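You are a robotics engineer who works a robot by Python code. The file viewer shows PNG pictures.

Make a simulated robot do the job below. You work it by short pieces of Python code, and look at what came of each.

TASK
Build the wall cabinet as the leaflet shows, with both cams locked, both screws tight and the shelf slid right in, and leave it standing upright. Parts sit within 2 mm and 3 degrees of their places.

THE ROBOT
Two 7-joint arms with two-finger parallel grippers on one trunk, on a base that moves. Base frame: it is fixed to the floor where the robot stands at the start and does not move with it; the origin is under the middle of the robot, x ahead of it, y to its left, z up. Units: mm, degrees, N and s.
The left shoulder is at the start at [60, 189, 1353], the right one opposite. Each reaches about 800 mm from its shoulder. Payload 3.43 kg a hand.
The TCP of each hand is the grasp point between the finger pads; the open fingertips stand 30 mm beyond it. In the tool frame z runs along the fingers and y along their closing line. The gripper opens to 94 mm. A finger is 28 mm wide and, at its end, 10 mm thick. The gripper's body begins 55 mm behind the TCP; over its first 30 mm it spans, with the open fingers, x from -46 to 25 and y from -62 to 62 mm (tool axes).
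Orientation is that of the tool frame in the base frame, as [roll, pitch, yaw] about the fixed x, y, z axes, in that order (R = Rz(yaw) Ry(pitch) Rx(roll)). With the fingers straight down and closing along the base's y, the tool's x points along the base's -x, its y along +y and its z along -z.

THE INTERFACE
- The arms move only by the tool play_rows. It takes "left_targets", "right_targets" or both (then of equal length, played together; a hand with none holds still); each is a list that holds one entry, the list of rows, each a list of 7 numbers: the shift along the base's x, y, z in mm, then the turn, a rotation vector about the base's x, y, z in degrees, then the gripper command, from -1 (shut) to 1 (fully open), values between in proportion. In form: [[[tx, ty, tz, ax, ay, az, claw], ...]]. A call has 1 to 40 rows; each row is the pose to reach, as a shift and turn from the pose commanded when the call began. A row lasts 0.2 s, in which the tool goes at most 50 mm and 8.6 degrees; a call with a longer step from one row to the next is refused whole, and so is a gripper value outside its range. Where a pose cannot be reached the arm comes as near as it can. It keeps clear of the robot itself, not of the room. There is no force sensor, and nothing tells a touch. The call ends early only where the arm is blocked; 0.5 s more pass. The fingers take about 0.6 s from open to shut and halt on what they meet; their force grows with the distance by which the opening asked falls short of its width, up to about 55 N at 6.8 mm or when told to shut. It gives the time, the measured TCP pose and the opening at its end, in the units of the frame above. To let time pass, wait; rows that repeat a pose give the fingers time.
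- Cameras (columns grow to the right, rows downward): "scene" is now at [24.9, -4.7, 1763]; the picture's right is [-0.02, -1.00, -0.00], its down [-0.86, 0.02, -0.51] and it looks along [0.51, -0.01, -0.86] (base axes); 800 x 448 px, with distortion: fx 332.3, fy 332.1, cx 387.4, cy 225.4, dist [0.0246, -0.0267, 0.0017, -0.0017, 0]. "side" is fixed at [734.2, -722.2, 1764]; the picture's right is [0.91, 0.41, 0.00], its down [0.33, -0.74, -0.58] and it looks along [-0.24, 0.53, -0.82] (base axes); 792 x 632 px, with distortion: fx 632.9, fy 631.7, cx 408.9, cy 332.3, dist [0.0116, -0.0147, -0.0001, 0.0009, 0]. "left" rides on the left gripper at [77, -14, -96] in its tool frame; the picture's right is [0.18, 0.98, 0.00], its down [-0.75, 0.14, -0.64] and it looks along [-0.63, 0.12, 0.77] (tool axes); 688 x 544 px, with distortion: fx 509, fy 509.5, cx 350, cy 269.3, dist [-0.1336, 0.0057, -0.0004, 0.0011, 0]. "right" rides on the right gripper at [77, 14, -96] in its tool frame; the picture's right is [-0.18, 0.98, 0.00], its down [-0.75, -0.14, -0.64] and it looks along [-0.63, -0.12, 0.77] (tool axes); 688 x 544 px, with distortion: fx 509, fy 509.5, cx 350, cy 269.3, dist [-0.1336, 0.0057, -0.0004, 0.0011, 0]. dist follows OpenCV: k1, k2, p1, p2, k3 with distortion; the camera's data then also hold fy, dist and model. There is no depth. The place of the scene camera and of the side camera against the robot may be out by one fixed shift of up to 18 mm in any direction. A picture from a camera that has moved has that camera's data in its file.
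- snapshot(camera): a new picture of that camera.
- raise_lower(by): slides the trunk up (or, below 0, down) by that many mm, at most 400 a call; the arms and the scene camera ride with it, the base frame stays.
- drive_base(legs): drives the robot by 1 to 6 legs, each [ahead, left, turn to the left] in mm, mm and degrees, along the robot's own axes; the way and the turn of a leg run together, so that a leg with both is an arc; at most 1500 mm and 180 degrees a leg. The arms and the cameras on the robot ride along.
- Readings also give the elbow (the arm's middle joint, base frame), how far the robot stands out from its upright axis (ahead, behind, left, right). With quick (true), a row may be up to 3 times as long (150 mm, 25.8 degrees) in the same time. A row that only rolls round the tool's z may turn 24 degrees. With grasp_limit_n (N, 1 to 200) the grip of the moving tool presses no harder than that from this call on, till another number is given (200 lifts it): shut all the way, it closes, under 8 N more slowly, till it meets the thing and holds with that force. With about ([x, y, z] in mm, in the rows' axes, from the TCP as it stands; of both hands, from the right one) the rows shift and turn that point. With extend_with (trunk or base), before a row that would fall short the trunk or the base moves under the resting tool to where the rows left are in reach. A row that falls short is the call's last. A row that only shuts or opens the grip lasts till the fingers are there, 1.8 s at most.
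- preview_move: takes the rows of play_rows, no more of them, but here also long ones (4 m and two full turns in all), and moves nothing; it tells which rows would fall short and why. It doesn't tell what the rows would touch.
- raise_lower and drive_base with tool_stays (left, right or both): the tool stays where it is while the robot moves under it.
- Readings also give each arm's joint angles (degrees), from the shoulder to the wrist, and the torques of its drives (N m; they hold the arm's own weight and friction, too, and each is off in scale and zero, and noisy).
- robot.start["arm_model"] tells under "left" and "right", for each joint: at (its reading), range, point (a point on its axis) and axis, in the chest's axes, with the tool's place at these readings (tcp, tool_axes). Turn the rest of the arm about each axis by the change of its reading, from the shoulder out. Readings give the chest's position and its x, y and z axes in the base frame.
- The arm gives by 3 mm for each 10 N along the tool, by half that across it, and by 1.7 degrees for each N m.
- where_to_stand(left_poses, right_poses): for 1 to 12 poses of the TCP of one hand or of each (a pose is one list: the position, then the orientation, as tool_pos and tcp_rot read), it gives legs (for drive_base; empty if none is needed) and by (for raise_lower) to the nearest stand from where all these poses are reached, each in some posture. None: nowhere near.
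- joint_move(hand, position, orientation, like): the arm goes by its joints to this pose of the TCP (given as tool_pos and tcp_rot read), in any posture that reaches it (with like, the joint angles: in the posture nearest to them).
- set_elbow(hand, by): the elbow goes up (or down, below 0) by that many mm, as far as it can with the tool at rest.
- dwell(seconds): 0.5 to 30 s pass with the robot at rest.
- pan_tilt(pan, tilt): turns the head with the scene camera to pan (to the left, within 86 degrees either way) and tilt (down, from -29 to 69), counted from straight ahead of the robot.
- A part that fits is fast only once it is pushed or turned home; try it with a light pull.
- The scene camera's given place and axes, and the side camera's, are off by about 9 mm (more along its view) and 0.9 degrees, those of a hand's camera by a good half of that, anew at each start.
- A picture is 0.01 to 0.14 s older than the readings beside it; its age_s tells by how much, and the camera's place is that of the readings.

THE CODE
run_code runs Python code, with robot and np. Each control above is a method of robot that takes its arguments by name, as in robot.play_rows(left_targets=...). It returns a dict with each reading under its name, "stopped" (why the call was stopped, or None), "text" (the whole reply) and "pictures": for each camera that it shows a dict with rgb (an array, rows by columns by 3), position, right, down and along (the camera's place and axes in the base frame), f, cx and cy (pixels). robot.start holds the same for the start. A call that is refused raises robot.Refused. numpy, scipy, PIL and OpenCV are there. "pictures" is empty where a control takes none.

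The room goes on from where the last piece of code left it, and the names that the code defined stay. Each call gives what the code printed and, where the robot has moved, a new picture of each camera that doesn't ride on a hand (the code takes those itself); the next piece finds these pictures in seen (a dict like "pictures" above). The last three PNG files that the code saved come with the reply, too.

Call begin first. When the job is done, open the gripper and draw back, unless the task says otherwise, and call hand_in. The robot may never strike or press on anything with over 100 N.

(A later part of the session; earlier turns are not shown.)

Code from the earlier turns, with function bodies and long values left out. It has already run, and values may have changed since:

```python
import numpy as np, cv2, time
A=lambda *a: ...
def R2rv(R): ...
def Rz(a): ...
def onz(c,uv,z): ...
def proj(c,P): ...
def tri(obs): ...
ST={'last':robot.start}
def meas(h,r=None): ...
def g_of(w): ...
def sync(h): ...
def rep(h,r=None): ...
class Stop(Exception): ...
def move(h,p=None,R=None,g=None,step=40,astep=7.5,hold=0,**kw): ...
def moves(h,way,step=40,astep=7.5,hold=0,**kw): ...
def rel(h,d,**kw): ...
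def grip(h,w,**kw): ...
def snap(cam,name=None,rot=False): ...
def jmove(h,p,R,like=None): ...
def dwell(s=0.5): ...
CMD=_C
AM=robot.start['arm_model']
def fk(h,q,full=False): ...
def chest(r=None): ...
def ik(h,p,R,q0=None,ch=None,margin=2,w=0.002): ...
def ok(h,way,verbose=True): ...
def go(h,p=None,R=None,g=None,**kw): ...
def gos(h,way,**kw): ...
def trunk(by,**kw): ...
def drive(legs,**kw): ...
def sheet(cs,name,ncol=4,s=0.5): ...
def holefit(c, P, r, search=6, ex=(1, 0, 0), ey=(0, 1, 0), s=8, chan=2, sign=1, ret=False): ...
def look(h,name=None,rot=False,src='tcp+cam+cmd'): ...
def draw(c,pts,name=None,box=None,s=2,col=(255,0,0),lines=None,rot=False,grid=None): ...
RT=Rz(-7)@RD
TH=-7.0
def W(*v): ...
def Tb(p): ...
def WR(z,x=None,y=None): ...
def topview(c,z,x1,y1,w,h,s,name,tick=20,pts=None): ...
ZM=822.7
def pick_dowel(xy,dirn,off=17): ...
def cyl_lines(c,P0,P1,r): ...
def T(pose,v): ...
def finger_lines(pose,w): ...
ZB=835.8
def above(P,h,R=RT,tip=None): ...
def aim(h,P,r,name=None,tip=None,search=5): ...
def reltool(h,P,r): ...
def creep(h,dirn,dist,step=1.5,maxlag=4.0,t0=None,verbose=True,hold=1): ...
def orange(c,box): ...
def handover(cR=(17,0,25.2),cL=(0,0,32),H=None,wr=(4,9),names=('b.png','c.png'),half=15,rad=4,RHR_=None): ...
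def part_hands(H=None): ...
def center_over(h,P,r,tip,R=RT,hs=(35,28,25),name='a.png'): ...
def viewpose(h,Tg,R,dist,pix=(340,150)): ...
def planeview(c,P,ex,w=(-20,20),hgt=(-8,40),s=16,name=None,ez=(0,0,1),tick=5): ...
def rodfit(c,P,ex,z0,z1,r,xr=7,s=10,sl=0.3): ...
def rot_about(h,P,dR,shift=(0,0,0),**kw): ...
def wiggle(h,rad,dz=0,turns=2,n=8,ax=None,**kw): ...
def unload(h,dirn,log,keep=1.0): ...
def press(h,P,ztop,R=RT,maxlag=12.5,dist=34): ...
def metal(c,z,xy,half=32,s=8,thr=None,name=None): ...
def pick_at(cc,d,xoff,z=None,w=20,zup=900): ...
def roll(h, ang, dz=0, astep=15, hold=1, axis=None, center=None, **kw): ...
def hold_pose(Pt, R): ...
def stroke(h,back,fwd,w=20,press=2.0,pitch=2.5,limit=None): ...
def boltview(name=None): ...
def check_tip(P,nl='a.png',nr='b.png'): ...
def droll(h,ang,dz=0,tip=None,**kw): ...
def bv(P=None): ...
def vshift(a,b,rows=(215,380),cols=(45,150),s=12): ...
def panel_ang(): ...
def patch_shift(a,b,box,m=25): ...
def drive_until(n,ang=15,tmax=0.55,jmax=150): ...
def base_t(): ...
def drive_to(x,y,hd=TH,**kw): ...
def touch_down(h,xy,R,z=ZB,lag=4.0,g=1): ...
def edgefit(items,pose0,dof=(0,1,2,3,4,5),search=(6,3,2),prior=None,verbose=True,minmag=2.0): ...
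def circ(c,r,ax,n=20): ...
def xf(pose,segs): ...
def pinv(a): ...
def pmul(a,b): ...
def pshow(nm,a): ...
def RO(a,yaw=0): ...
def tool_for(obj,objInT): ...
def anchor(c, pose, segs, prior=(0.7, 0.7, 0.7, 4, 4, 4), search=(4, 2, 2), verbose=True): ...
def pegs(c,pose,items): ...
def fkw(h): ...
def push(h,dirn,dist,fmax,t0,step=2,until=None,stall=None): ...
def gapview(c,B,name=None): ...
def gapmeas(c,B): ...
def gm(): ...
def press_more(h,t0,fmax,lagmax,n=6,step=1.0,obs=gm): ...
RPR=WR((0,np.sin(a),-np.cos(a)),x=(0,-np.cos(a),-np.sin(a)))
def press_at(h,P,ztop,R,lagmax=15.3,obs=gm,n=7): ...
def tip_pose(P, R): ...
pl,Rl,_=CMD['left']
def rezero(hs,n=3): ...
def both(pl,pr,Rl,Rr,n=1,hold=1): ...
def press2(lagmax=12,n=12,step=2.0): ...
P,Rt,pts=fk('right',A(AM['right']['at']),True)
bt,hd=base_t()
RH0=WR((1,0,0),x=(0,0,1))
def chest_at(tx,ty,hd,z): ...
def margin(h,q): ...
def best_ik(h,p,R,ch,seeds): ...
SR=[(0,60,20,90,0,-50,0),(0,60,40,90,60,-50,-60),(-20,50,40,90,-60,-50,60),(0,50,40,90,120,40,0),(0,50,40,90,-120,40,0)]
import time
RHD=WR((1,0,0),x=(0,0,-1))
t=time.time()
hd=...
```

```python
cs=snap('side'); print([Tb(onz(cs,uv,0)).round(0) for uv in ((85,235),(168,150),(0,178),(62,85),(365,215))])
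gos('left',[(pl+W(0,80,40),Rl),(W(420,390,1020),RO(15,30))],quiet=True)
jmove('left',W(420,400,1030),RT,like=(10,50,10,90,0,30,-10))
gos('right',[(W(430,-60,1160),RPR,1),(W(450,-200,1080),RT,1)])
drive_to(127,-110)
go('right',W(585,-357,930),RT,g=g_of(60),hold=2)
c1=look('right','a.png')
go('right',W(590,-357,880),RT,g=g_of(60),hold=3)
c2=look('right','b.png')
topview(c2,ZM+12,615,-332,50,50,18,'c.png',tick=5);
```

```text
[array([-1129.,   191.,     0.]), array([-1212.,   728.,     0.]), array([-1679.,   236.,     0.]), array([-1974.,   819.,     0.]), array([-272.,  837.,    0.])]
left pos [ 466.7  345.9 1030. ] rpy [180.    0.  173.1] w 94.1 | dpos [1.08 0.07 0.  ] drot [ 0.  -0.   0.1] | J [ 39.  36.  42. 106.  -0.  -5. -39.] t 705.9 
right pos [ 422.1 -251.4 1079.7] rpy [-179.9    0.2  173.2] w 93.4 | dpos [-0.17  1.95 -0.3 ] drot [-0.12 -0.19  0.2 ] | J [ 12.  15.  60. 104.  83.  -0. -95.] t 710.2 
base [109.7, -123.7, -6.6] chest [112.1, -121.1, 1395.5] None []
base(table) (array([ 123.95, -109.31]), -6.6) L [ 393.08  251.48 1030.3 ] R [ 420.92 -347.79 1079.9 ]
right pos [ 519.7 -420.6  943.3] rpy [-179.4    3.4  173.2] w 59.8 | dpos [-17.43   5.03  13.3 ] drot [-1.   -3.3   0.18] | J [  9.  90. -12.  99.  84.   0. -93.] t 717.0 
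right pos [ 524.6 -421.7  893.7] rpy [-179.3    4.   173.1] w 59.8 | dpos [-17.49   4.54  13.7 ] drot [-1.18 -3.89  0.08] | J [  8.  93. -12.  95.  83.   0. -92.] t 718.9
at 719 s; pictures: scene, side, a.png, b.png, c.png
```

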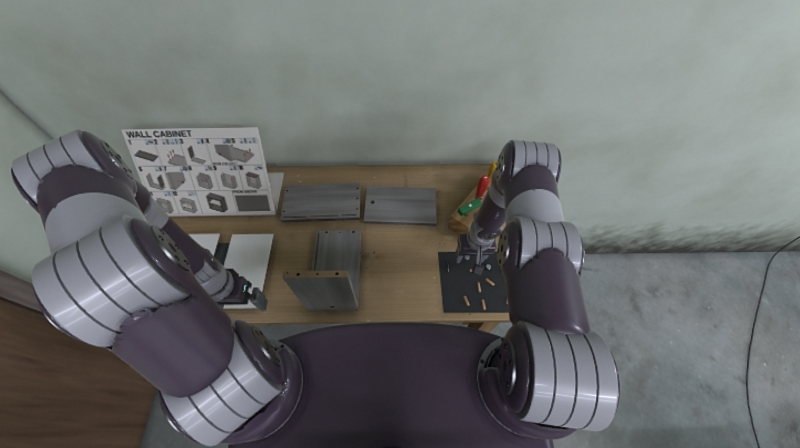

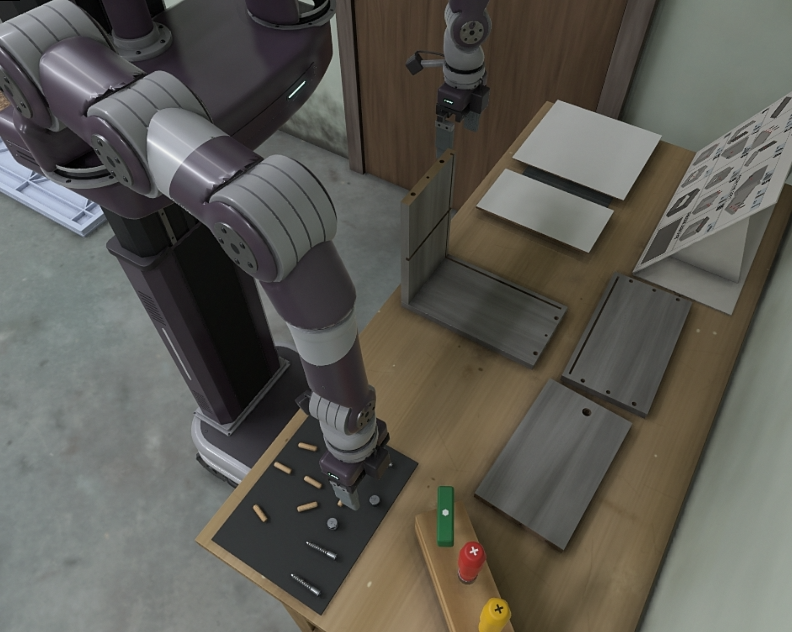

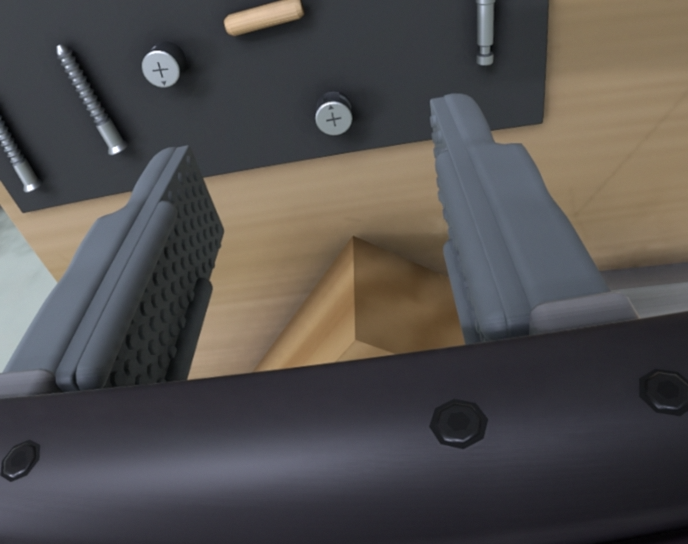

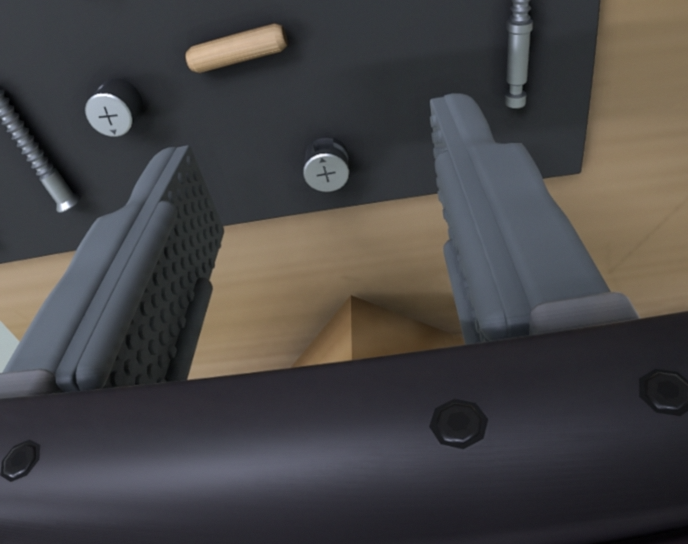

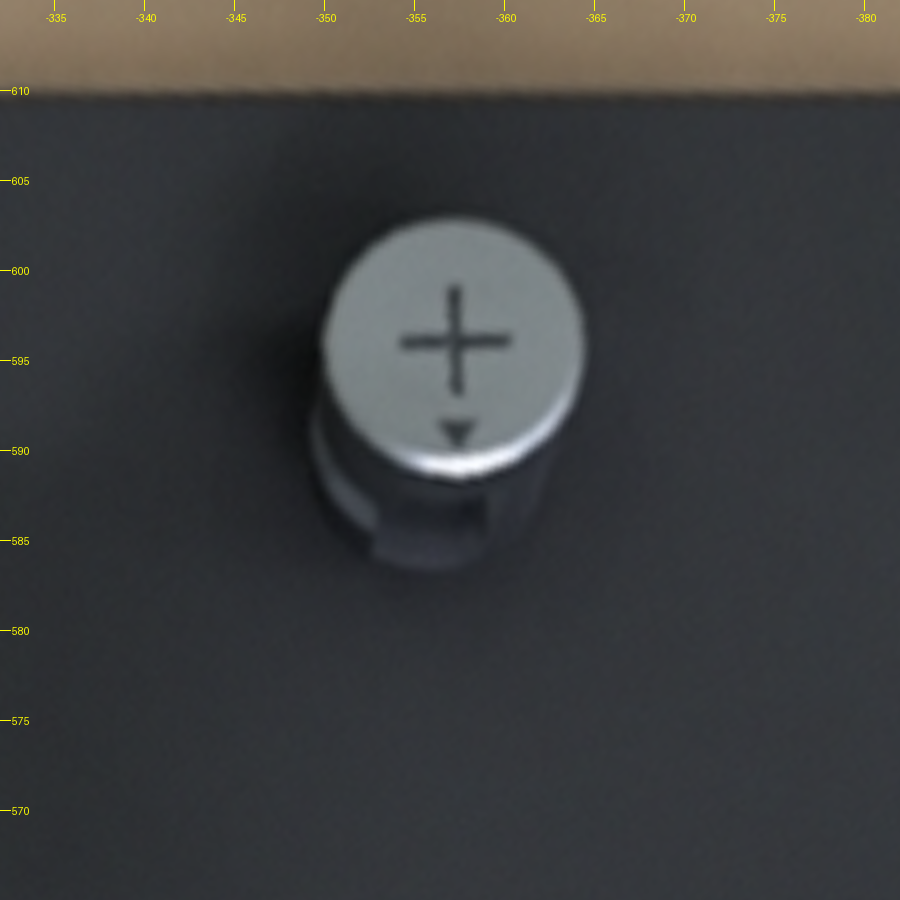

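```python
print(ST['last']['text'][:600])
move('right',W(520,-357,1000),RT,hold=3)
print(ik('right',W(520,-357,1000),RT,A(10,50,25,100,0,10,-10)))
jmove('right',W(520,-357,1000),RT,like=(10,50,25,100,0,10,-10))
go('right',W(585,-357,930),RT,g=g_of(60),hold=2)
c1=look('right')
go('right',W(592,-357,880),RT,g=g_of(60),hold=3)
c2=look('right','b.png')
topview(c2,ZM+12,615,-332,50,50,18,'c.png',tick=5);
```

```text
time: 718.9
left_tool_pos: [420.5, 201.6, 1030.6]
left_tcp_rot: [-180.0, 0.0, 172.9]
left_grip_width: 94.1
left_joint angles: [39.5, 34.5, 45.4, 104.4, -0.8, -4.4, -38.9]
left_joint torques: [-0.65, -15.49, -8.88, -1.19, -0.06, 0.18, -0.08]
left_elbow: [409.1, 192.4, 1508.7]
right_tool_pos: [524.6, -421.7, 893.7]
right_tcp_rot: [-179.3, 4.0, 173.1]
right_grip_width: 59.8
right_joint angles: [8.5, 93.1, -12.2, 95.0, 82.8, 0.0, -91.5]
right_joint torques: [-0.1, -13.8, -8.09, -1.17, 0.15, 0.04, -0.04]
right_elbow: [458.0, -404.4, 1367.4]
right joints allow a turn about the tool's z of: [190.0, -
right pos [ 455.2 -412.  1012.2] rpy [-179.4    3.3  173.1] w 59.8 | dpos [-17.42   5.71  12.2 ] drot [-0.99 -3.2   0.08] | J [ 10.  74. -12. 126.  -0. -11. -10.] t 720.4 
(array([ 10.66,  56.6 ,  27.45,  93.65,   3.06,   2.31, -13.76]), 0.0002312743960906822)
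right pos [ 473.5 -418.6 1000. ] rpy [-180.    -0.2  173.1] w 59.8 | dpos [ 0.88 -0.89  0.  ] drot [0.02 0.2  0.1 ] | J [ 10.  76. -21. 125.  -2.   0.  -8.] t 721.7 
right pos [ 538.7 -425.1  930.3] rpy [-179.9   -0.2  173.1] w 59.8 | dpos [1.57 0.53 0.3 ] drot [-0.08  0.21  0.1 ] | J [  9.  91. -22. 100.  -0.  11.  -8.] t 722.9 
right pos [ 544.2 -426.4  879.9] rpy [-179.9   -0.1  173.1] w 59.8 | dpos [ 0.12  0.09 -0.1 ] drot [-0.09  0.11  0.1 ] | J [  8. 100. -20.  89.  -0.  12.  -8.] t 723.9
at 724 s; pictures: scene, side, b.png, c.png
```

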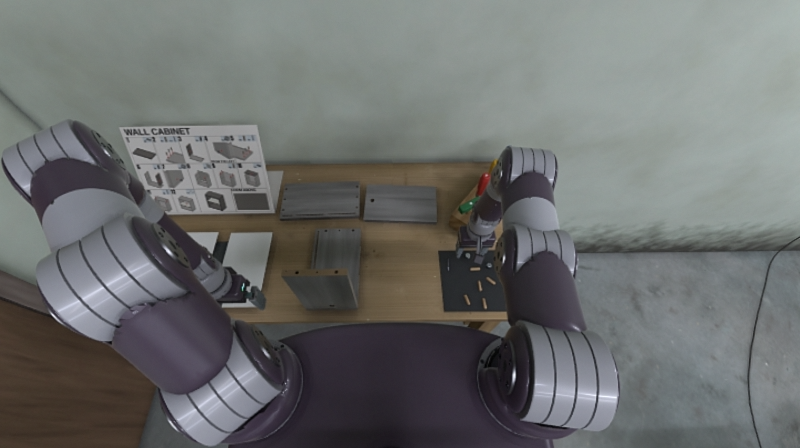

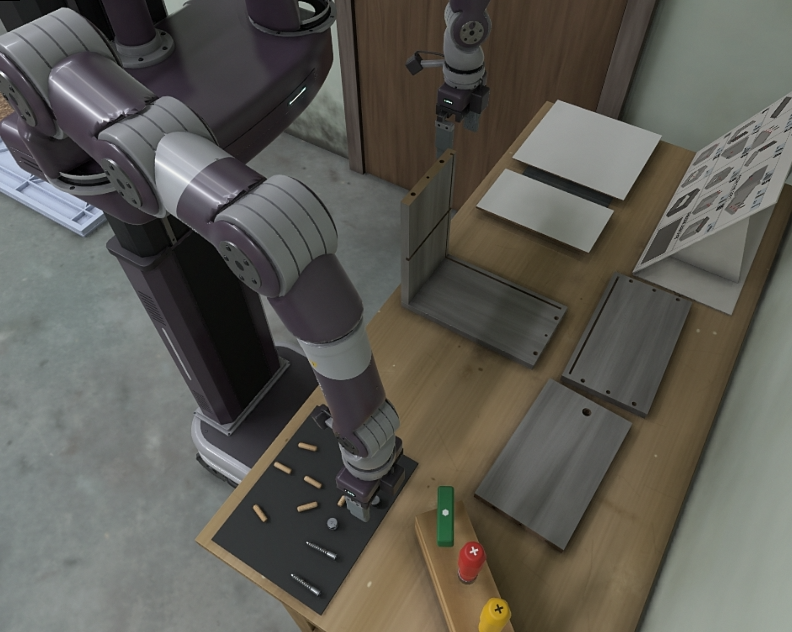

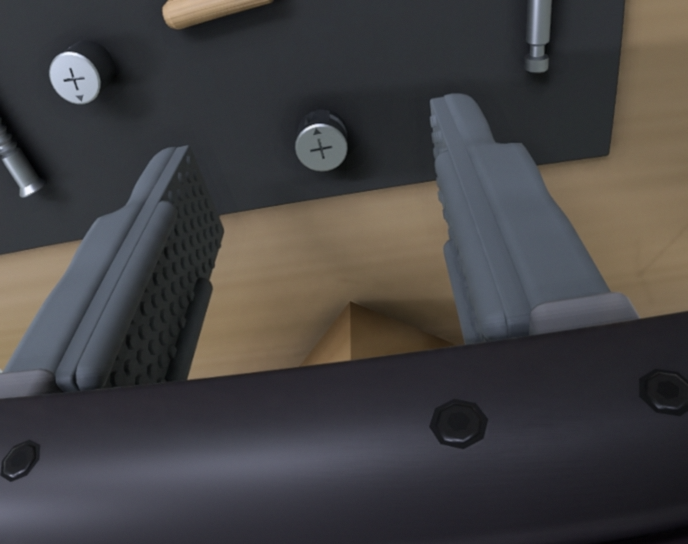

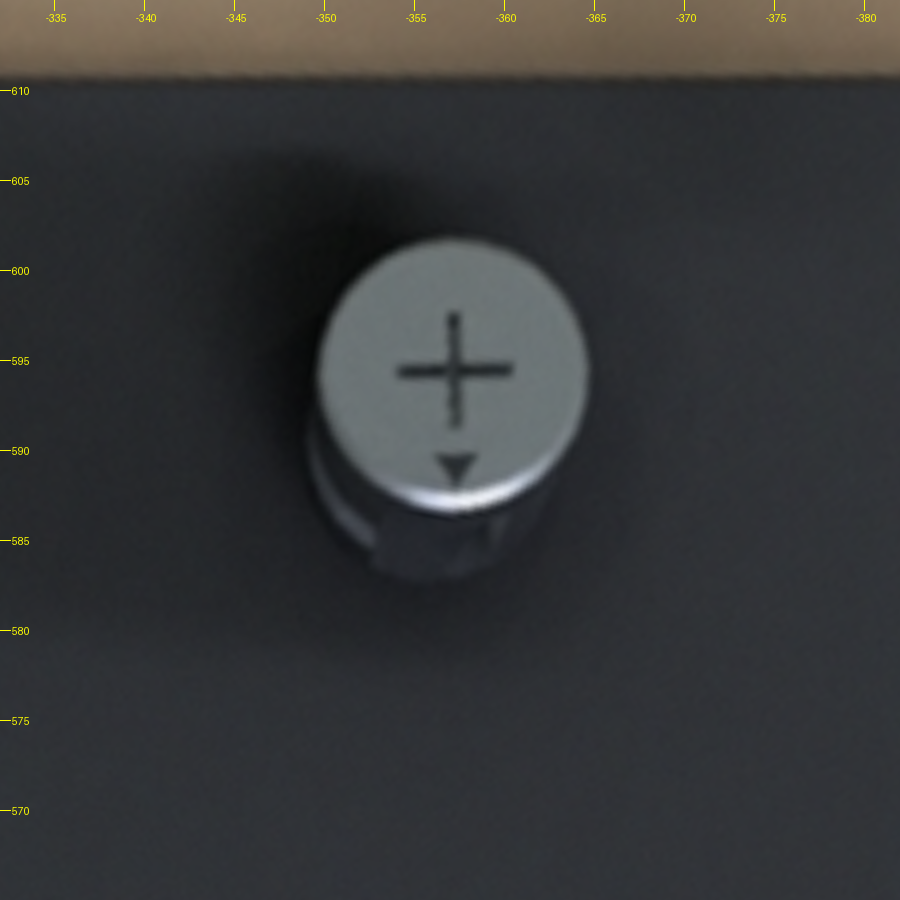

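```python
def err(h):
    p,R=meas(h); return np.linalg.norm(p-CMD[h][0]),np.linalg.norm(R2rv(R@CMD[h][1].T))
def chk(h,tol=5):
    e,a=err(h)
    if e>tol or a>2.0:
        rep(h); raise Stop('pose missed by %.1f mm %.1f deg'%(e,a))
def go(h,p=None,R=None,g=None,**kw):
    if not ok(h,[(p,R)]): raise Stop('preview')
    r=move(h,p,R,g,**kw); chk(h); return r
def gos(h,way,**kw):
    if not ok(h,way): raise Stop('preview')
    r=moves(h,way,**kw); chk(h); return r
go('right',W(535,-357,880),RT,g=g_of(70),hold=3)
c3=look('right','b.png')
f2=holefit(c2,W(594.3,-357.3,ZM+12),7.5,search=3,sign=-1,chan=1); 
f3=holefit(c3,W(594.3,-357.3,ZM+12),7.5,search=5,sign=-1,chan=1); f1=holefit(c1,W(594.3,-357.3,ZM+12),7.5,search=3,sign=-1,chan=1)
print([(Tb(f['P']),f['r']) for f in (f1,f2,f3)])
Pc,res=tri([(c1,f1['uv']),(c2,f2['uv']),(c3,f3['uv'])]); print(Tb(Pc),res,Pc[2]-ZM)
u,v=proj(c3,Pc)
im=c3['rgb'].copy(); im=(255*(im/255.)**0.55).astype(np.uint8); cc=dict(c3); cc['rgb']=im
def wcirc(P,r,n=24): t=np.linspace(0,2*np.pi,n+1); return P+r*np.c_[np.cos(t),np.sin(t),0*t]
draw(cc,[],'a.png',(u-45,v-55,u+45,v+35),10,rot=True)
draw(cc,[],'c.png',(u-45,v-55,u+45,v+35),10,lines=[wcirc(Pc,7.4),wcirc(A(Pc[0],Pc[1],ZM),7.4)],rot=True);
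```

```text
right pos [ 489.2 -418.8  880.6] rpy [-180.    -0.1  173.1] w 69.4 | dpos [1.7  0.74 0.6 ] drot [0.01 0.1  0.1 ] | J [ 10.  95. -16. 101.  -2.  -0.  -7.] t 725.0 
[(array([ 594.51, -357.16,  834.7 ]), np.float64(7.489921248644072)), (array([ 594.21, -357.17,  834.7 ]), np.float64(7.453137976053107)), (array([ 594.7 , -357.31,  834.7 ]), np.float64(7.521598384858842))]
[ 594.15 -357.14  835.25] [0.15, 0.18, 0.09] 12.54561132842582
at 725 s; pictures: scene, side, b.png, a.png, c.png
```

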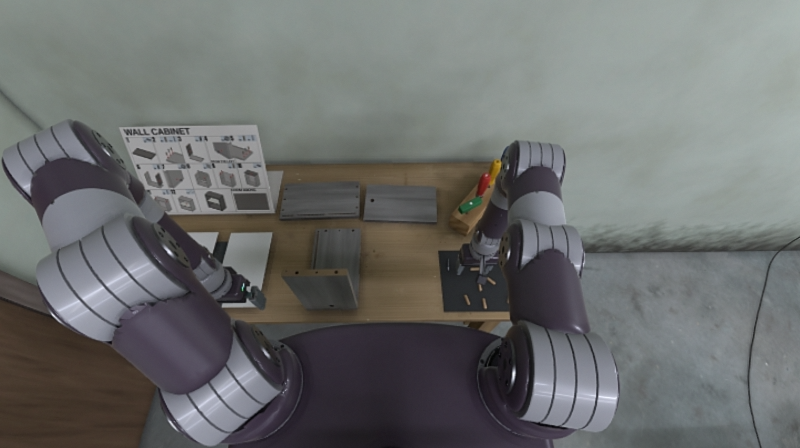

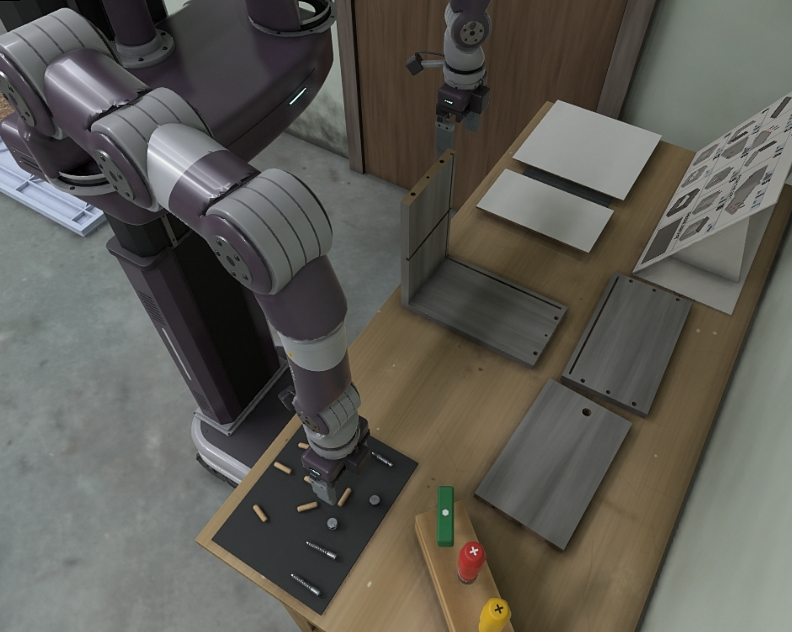

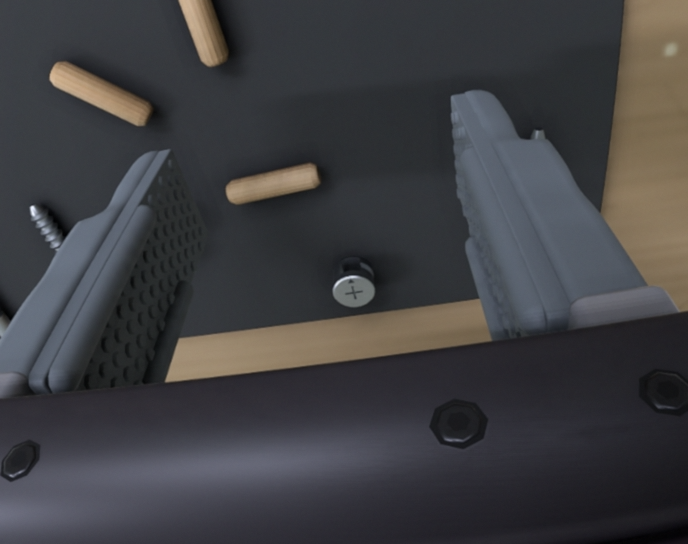

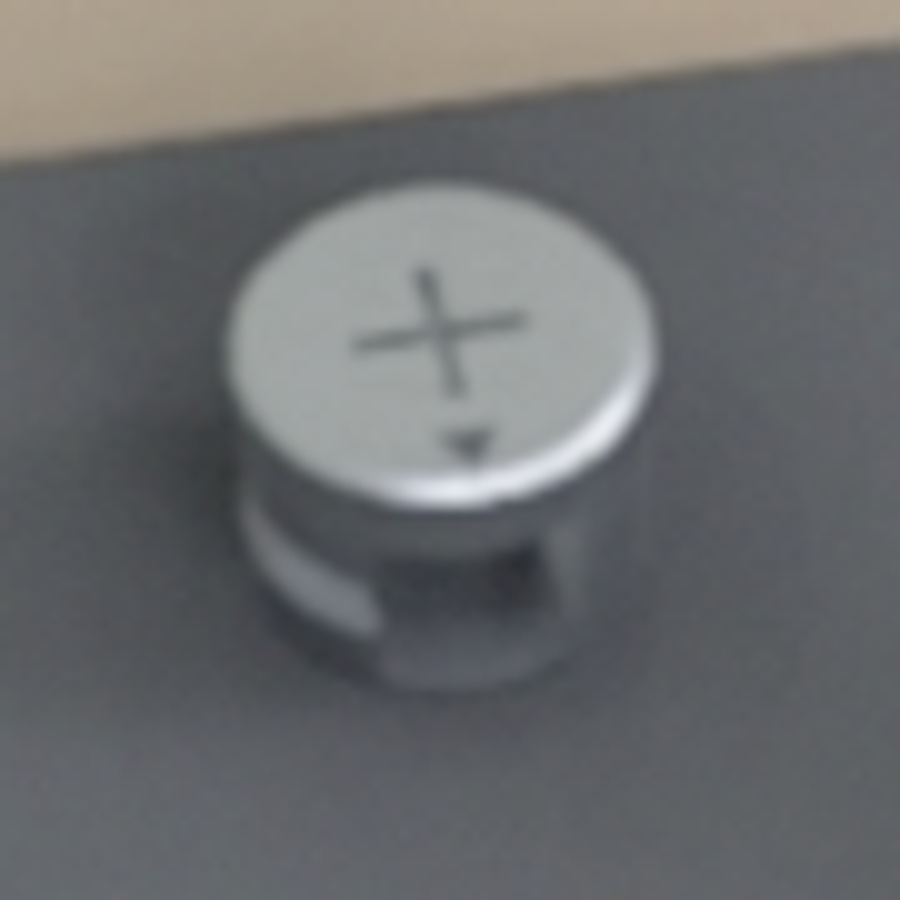

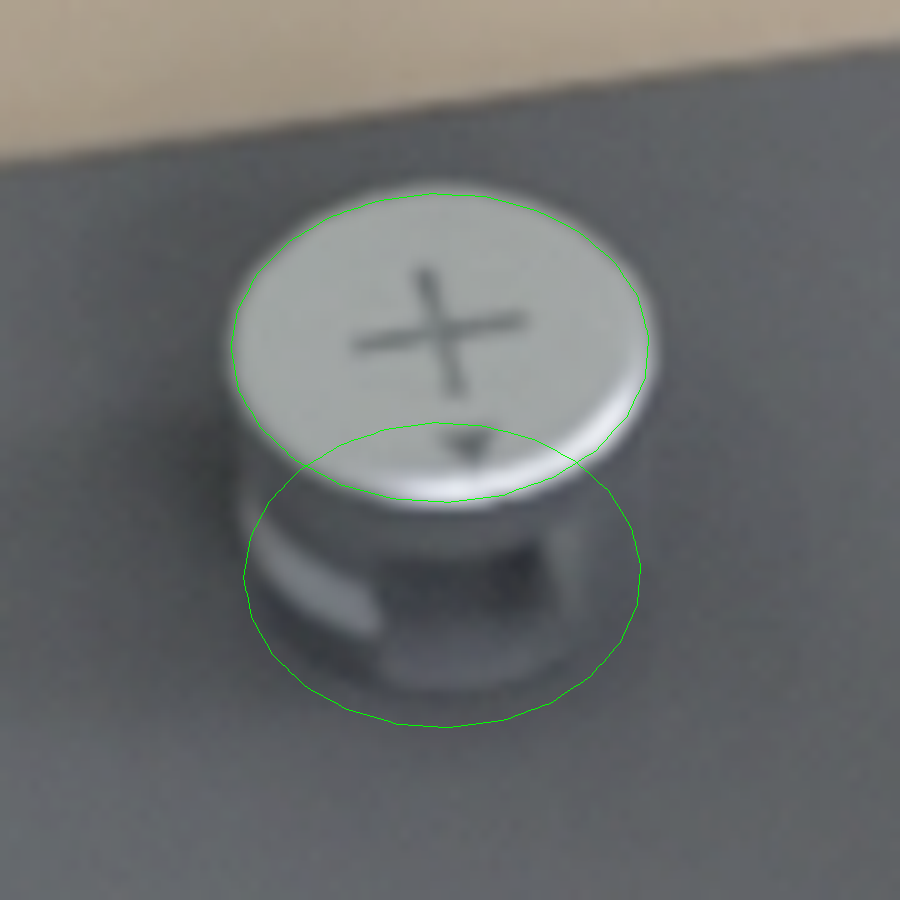

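```python
def pick_cam(Pc,R=RT):
    go('right',A(Pc[0],Pc[1],880),R,g=g_of(32),hold=3,quiet=True)
    c=look('right'); f=holefit(c,A(Pc[0],Pc[1],ZM+12.4),7.5,search=3,sign=-1,chan=1); d=f['P']-c['pose'][0]; print('cam from tcp',d,f['r'])
    move('right',CMD['right'][0]+A(d[0],d[1],d[2]+24.2),R,step=6,hold=3)
    c=look('right'); f=holefit(c,f['P'],7.5,search=3,sign=-1,chan=1); print('cam in tool',T(pinv(c['pose']),f['P']),f['r'])
    grip('right',0)
    c=look('right'); 
    rel('right',(0,0,50),step=12,hold=2)
    return c,look('right')
ca,cb=pick_cam(Pc)
def campic(c,face,name,s=10,L=12.4):
    p=c['pose']; ls=xf(p,[circ(face,7.4,2),circ(A(face)+A(0,0,L),7.4,2)]); u,v=proj(c,T(p,face))
    return draw(c,[T(p,face)],name,(u-50,v-55,u+50,v+35),s,lines=ls,grid=10)
campic(ca,(0,0,24.2),'a.png'); campic(cb,(0,0,24.2),'b.png');
```

```text
cam from tcp [ -0.73  -0.39 -45.11] 7.409373808734914
right pos [ 547.  -426.9  858.6] rpy [-180.    -0.2  173.1] w 31.4 | dpos [ 1.53  0.38 -0.49] drot [0.02 0.2  0.1 ] | J [  8. 103. -18.  82.  -0.  13.  -9.] t 727.6 
cam in tool [ 0.    0.66 23.82] 7.415646974194516
right pos [ 546.4 -428.3  859. ] rpy [-179.9   -0.3  173.1] w 12.3 | dpos [ 0.93 -1.02 -0.09] drot [-0.06  0.31  0.1 ] | J [  9. 103. -18.  82.  -0.  13.  -8.] t 728.4 
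right pos [ 547.3 -428.   909.3] rpy [-179.9   -0.3  173.1] w 12.3 | dpos [ 1.83 -0.72  0.21] drot [-0.06  0.31  0.1 ] | J [  8.  93. -18.  92.  -0.  12.  -8.] t 730.0
at 730 s; pictures: scene, side, a.png, b.png
```

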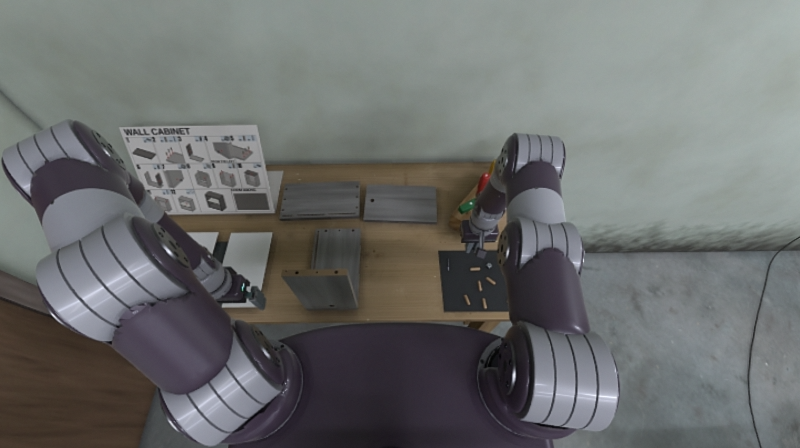

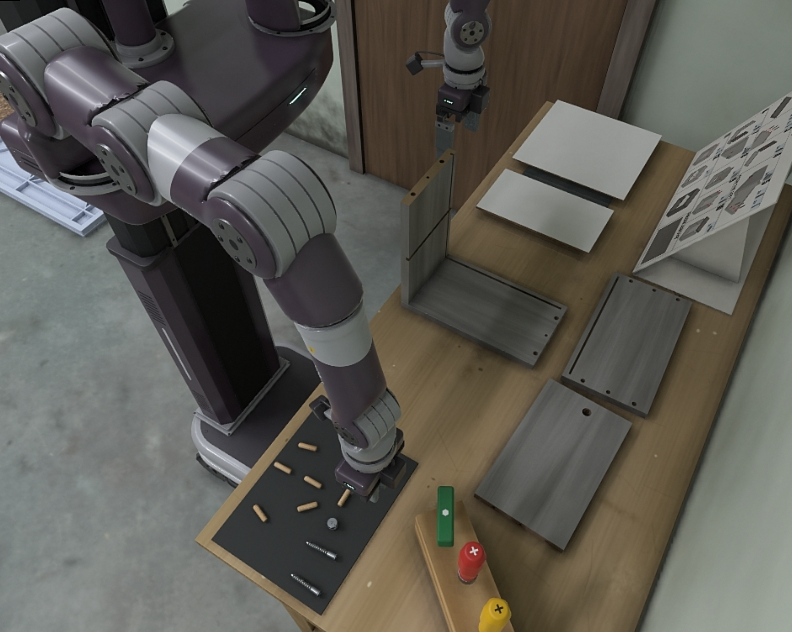

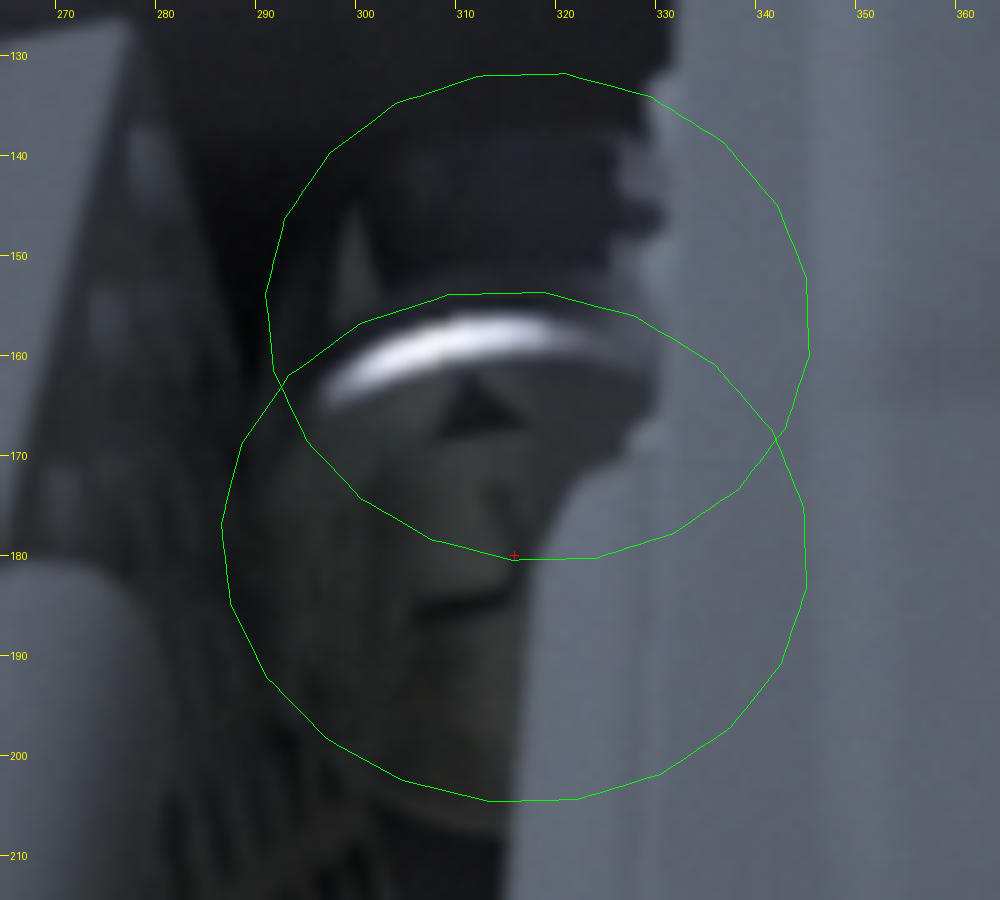

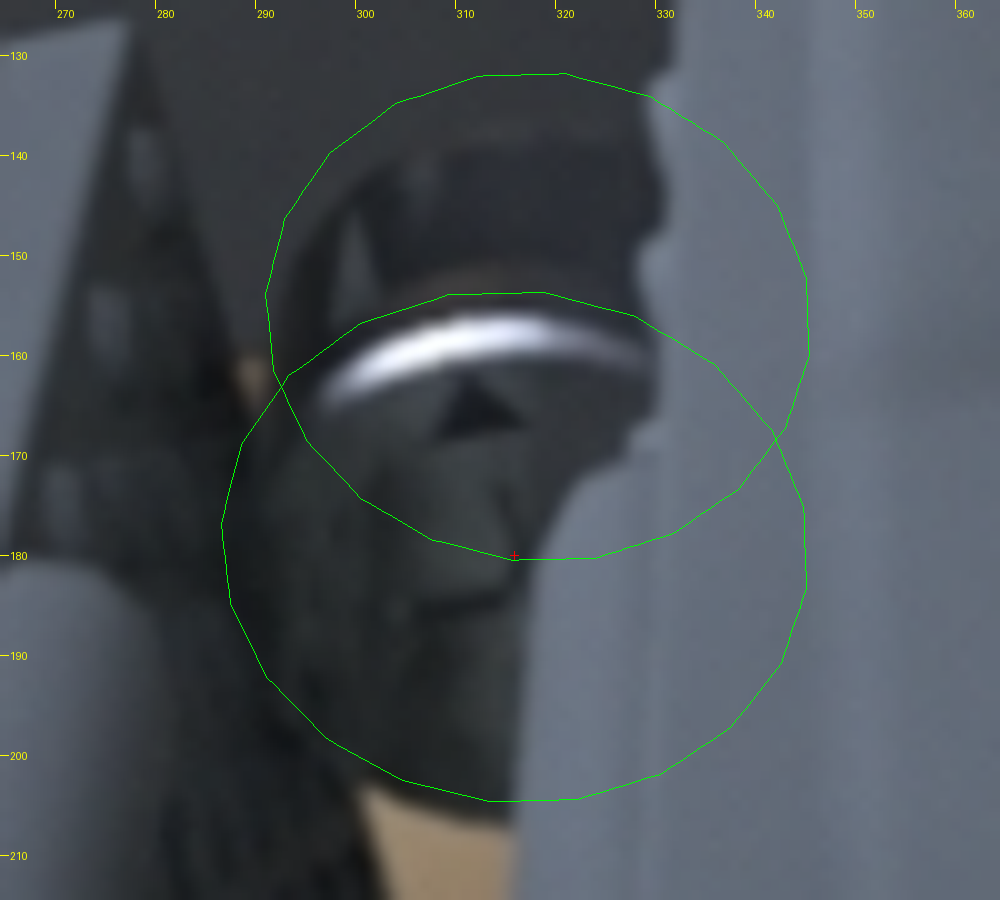

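```python
CAMT=A(-0.6,0.3,23.8)
go('right',W(480,-320,1050),RT,quiet=True)
drive_to(-110,-110)
drive_to(-110,220,TH-35)
trunk(1285-chest()[0][2])
print(Tb(CMD['left'][0]),Tb(CMD['right'][0]))
q,e=ik('right',W(250,30,900),RHD,A(-37,99,27,64,-3,-101,0)); print(q,e)
print(ok('right',[(W(250,30,900),RHD)]))
```

```text
base [-124.0, -94.5, -7.0] chest [-116.1, -92.3, 1373.1] None []
base(table) (array([-111.66, -108.92]), -7.0) L [ 159.87  251.26 1029.5 ] R [ 242.14 -321.08 1048.9 ]
base [18.5, 199.4, -42.5] chest [19.4, 202.5, 1372.3] None []
base(table) (array([ -6.04, 200.16]), -42.6) L [ 418.24  337.89 1029.2 ] R [ 155.43 -176.98 1048.7 ]
chest [18.0, 201.4, 1283.9] None []
[418.67 337.64 940.6 ] [ 155.85 -177.13  961.1 ]
[ -42.72   76.64   78.85   47.63    7.69 -113.      3.12] 0.00019937529267498799
PREVIEW right hand would fall short: row 4 (row 4: the arm would meet the robot's body; short by 15.0 mm and 6.0 degrees; the last pose is in reach with the trunk moved by -350.0 mm; with extend_with the robot looks for a place from which the rows are in reach)
False
at 741 s; pictures: scene, side
```

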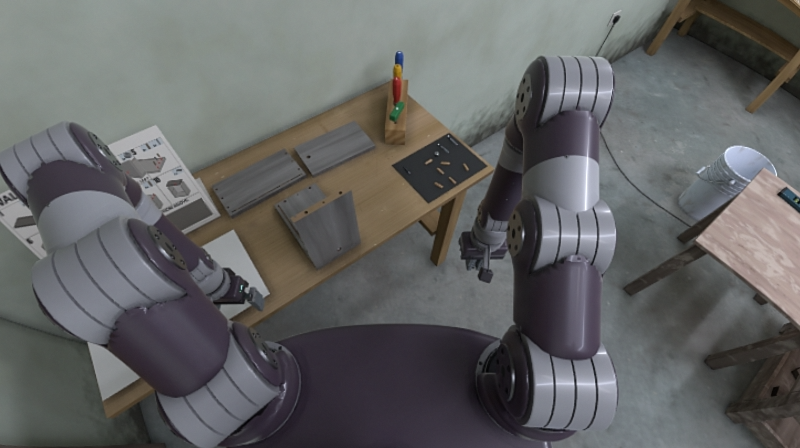

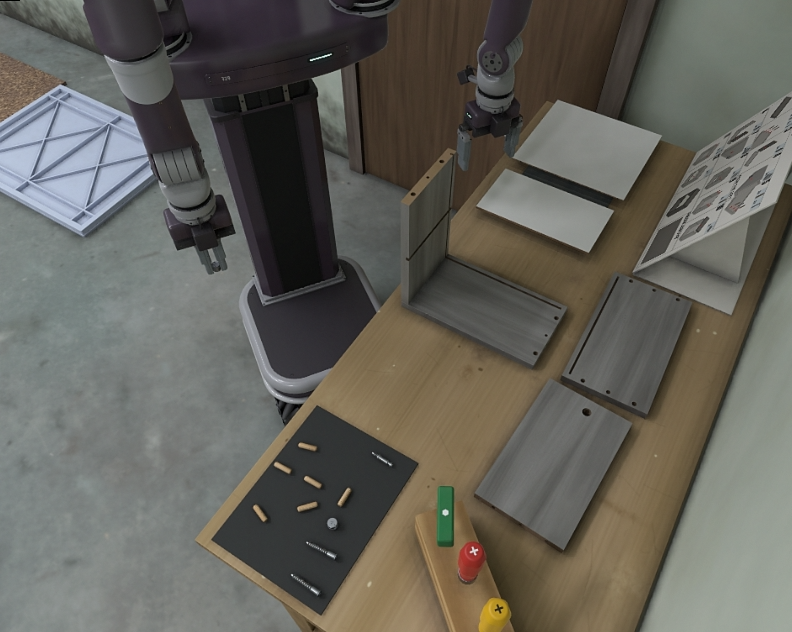

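```python
def drive_to(x,y,hd=None,turn_first=False,**kw):
    bx,by,h0=ST['last']['robot x, y, heading']; hd=h0 if hd is None else hd; legs=[]
    dw=W(x,y,0)-A(bx,by,0); turn=[0.,0.,float(hd-h0)]
    d=Rz(-(hd if turn_first else h0))@dw; tr=[float(d[0]),float(d[1]),0.]
    for l in ([turn,tr] if turn_first else [tr,turn]):
        if abs(l[2])>0.8 or np.hypot(l[0],l[1])>3: legs.append(l)
    if legs: drive(legs,**kw)
    dwell(1.5); sync('left'); sync('right'); print('base(table)',base_t(),'L',Tb(CMD['left'][0]),'R',Tb(CMD['right'][0]))
drive_to(-120,220)
for P in (W(250,30,900),W(330,60,870),W(275,60,860)):
    print(ik('right',P,RHD,A(-37,99,27,64,-3,-101,0)), ok('right',[(W(200,-100,930),WR((1,0,-1),x=(-1,0,-1))),(P,RHD)]))
```

```text
base [-94.0, 234.1, -42.5] chest [-91.8, 233.9, 1284.8] None []
base(table) (array([-121.72,  220.81]), -42.5) L [304.59 358.39 940.9 ] R [  44.05 -156.9   960.7 ]
(array([ -34.33,   90.45,   32.45,   74.27,   -1.28, -107.25,   -0.28]), 2.7917367249955927e-05) True
(array([-40.26, 101.33,  20.67,  57.8 ,   4.7 , -89.88,   0.08]), 3.308129094085399e-05) True
(array([-41.28, 100.76,  26.12,  62.4 ,   5.8 , -99.31,   1.03]), 3.0083571996936317e-05) True
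at 744 s; pictures: scene, side
```

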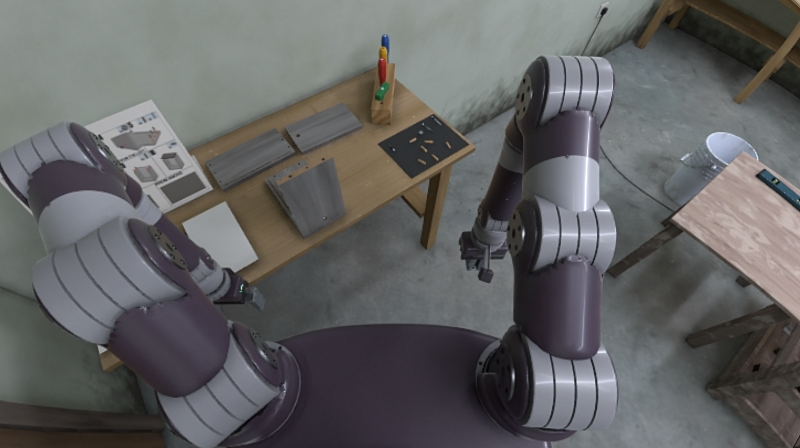

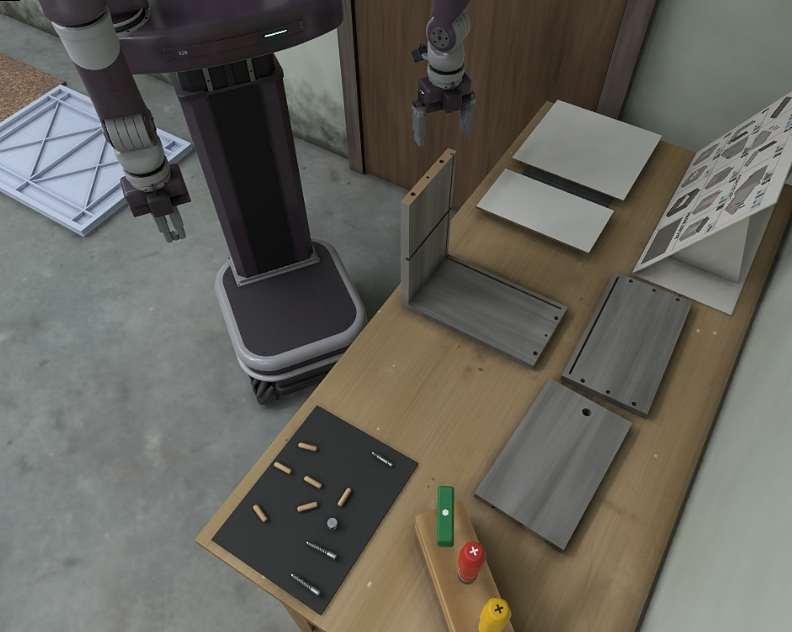

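```python
gos('right',[(W(200,-100,930),WR((1,0,-1),x=(-1,0,-1))),(W(280,40,880),RHD)],hold=1)
go('right',W(340,60,862),RHD,step=15,hold=4)
r1=look('right','a.png',rot=False)
print(Tb(r1['position']))
```

```text
right pos [280.5   5.7 879.2] rpy [-77.6  89.9 -84.5] w 12.3 | dpos [-2.29  0.12 -0.8 ] drot [-0.1  -0.01  0.1 ] | J [-37.  83.  51.  52.   1. -96.   0.] t 748.4 
right pos [344.8  18.7 861.4] rpy [-109.6   89.8 -116.6] w 12.3 | dpos [ 0.02  0.58 -0.6 ] drot [-0.18  0.09 -0.  ] | J [-40.  93.  40.  42.   5. -84.  -1.] t 750.3 
[252.13  79.94 799.29]
at 750 s; pictures: scene, side, a.png
```

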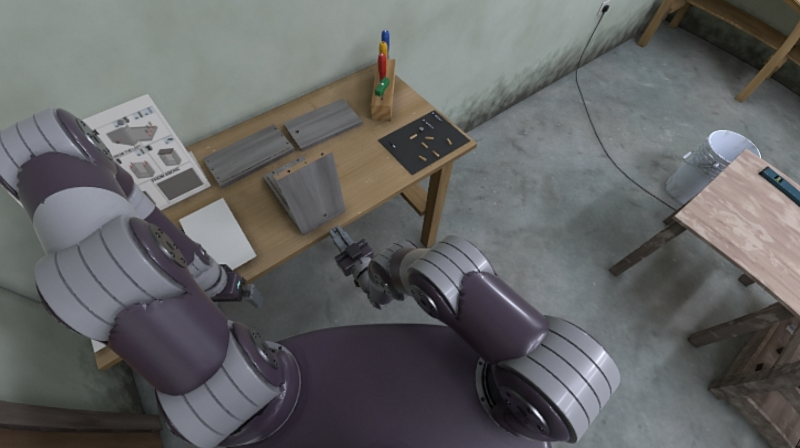

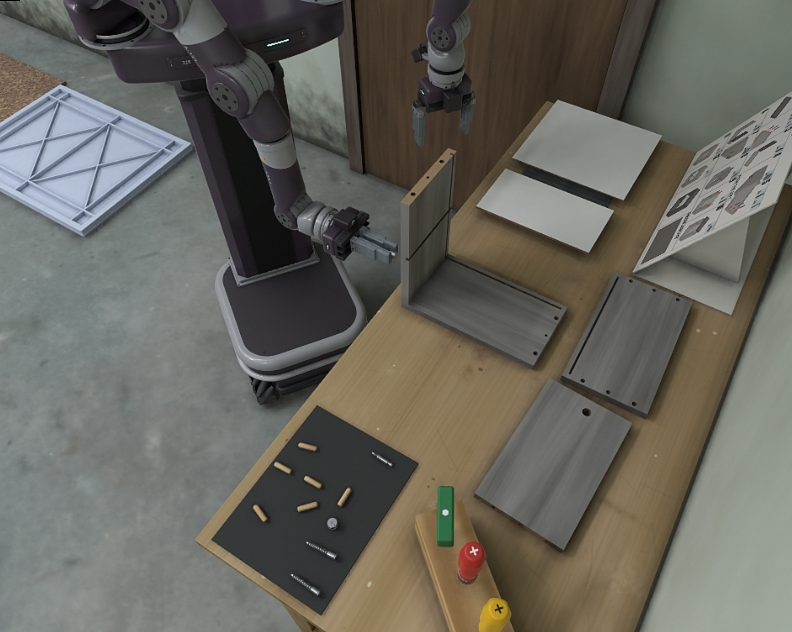

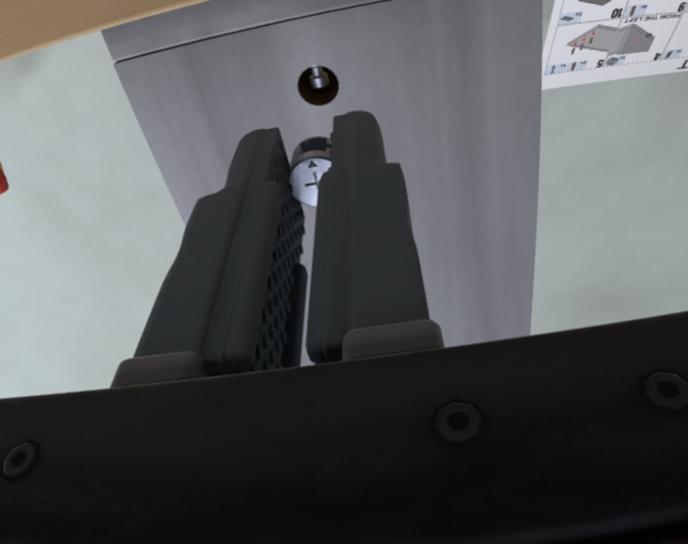

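```python
def Rroll(a,R=None): return (RHD if R is None else R)@Rz(a)
views=[r1]
for a,P in ((70,W(362,60,862)),(-70,W(362,60,862)),(0,W(372,60,862))):
    go('right',P,Rroll(a),step=15,astep=8,hold=5,quiet=True); views.append(look('right'))
Bg=(W(439,59.5,ZB),Rz(TH+90))
def fitcamhole(views,B,side=1):
    obs=[]
    for c in views:
        f=holefit(c,T(B,(0,8*side,24)),7.6,search=7,ex=B[1][:,0],ey=(0,0,1),chan=2); obs.append((c,f['uv'])); print('  ',Tb(f['P']),round(f['r'],2),round(f['rms'],2))
    P,res=tri(obs); print('hole',Tb(P),res); return P
Ph=fitcamhole(views,Bg)
sheet(views,'a.png',2,0.8)
```

```text
[431.    57.47 860.87] 7.28 0.05
   [431.    57.66 860.94] 7.3 0.38
   [431.    58.06 860.8 ] 7.3 0.33
   [431.    57.64 861.23] 8.1 0.57
hole [430.42  57.76 860.8 ] [0.25, 0.19, 0.19, 0.16]
at 761 s; pictures: scene, side, a.png
```

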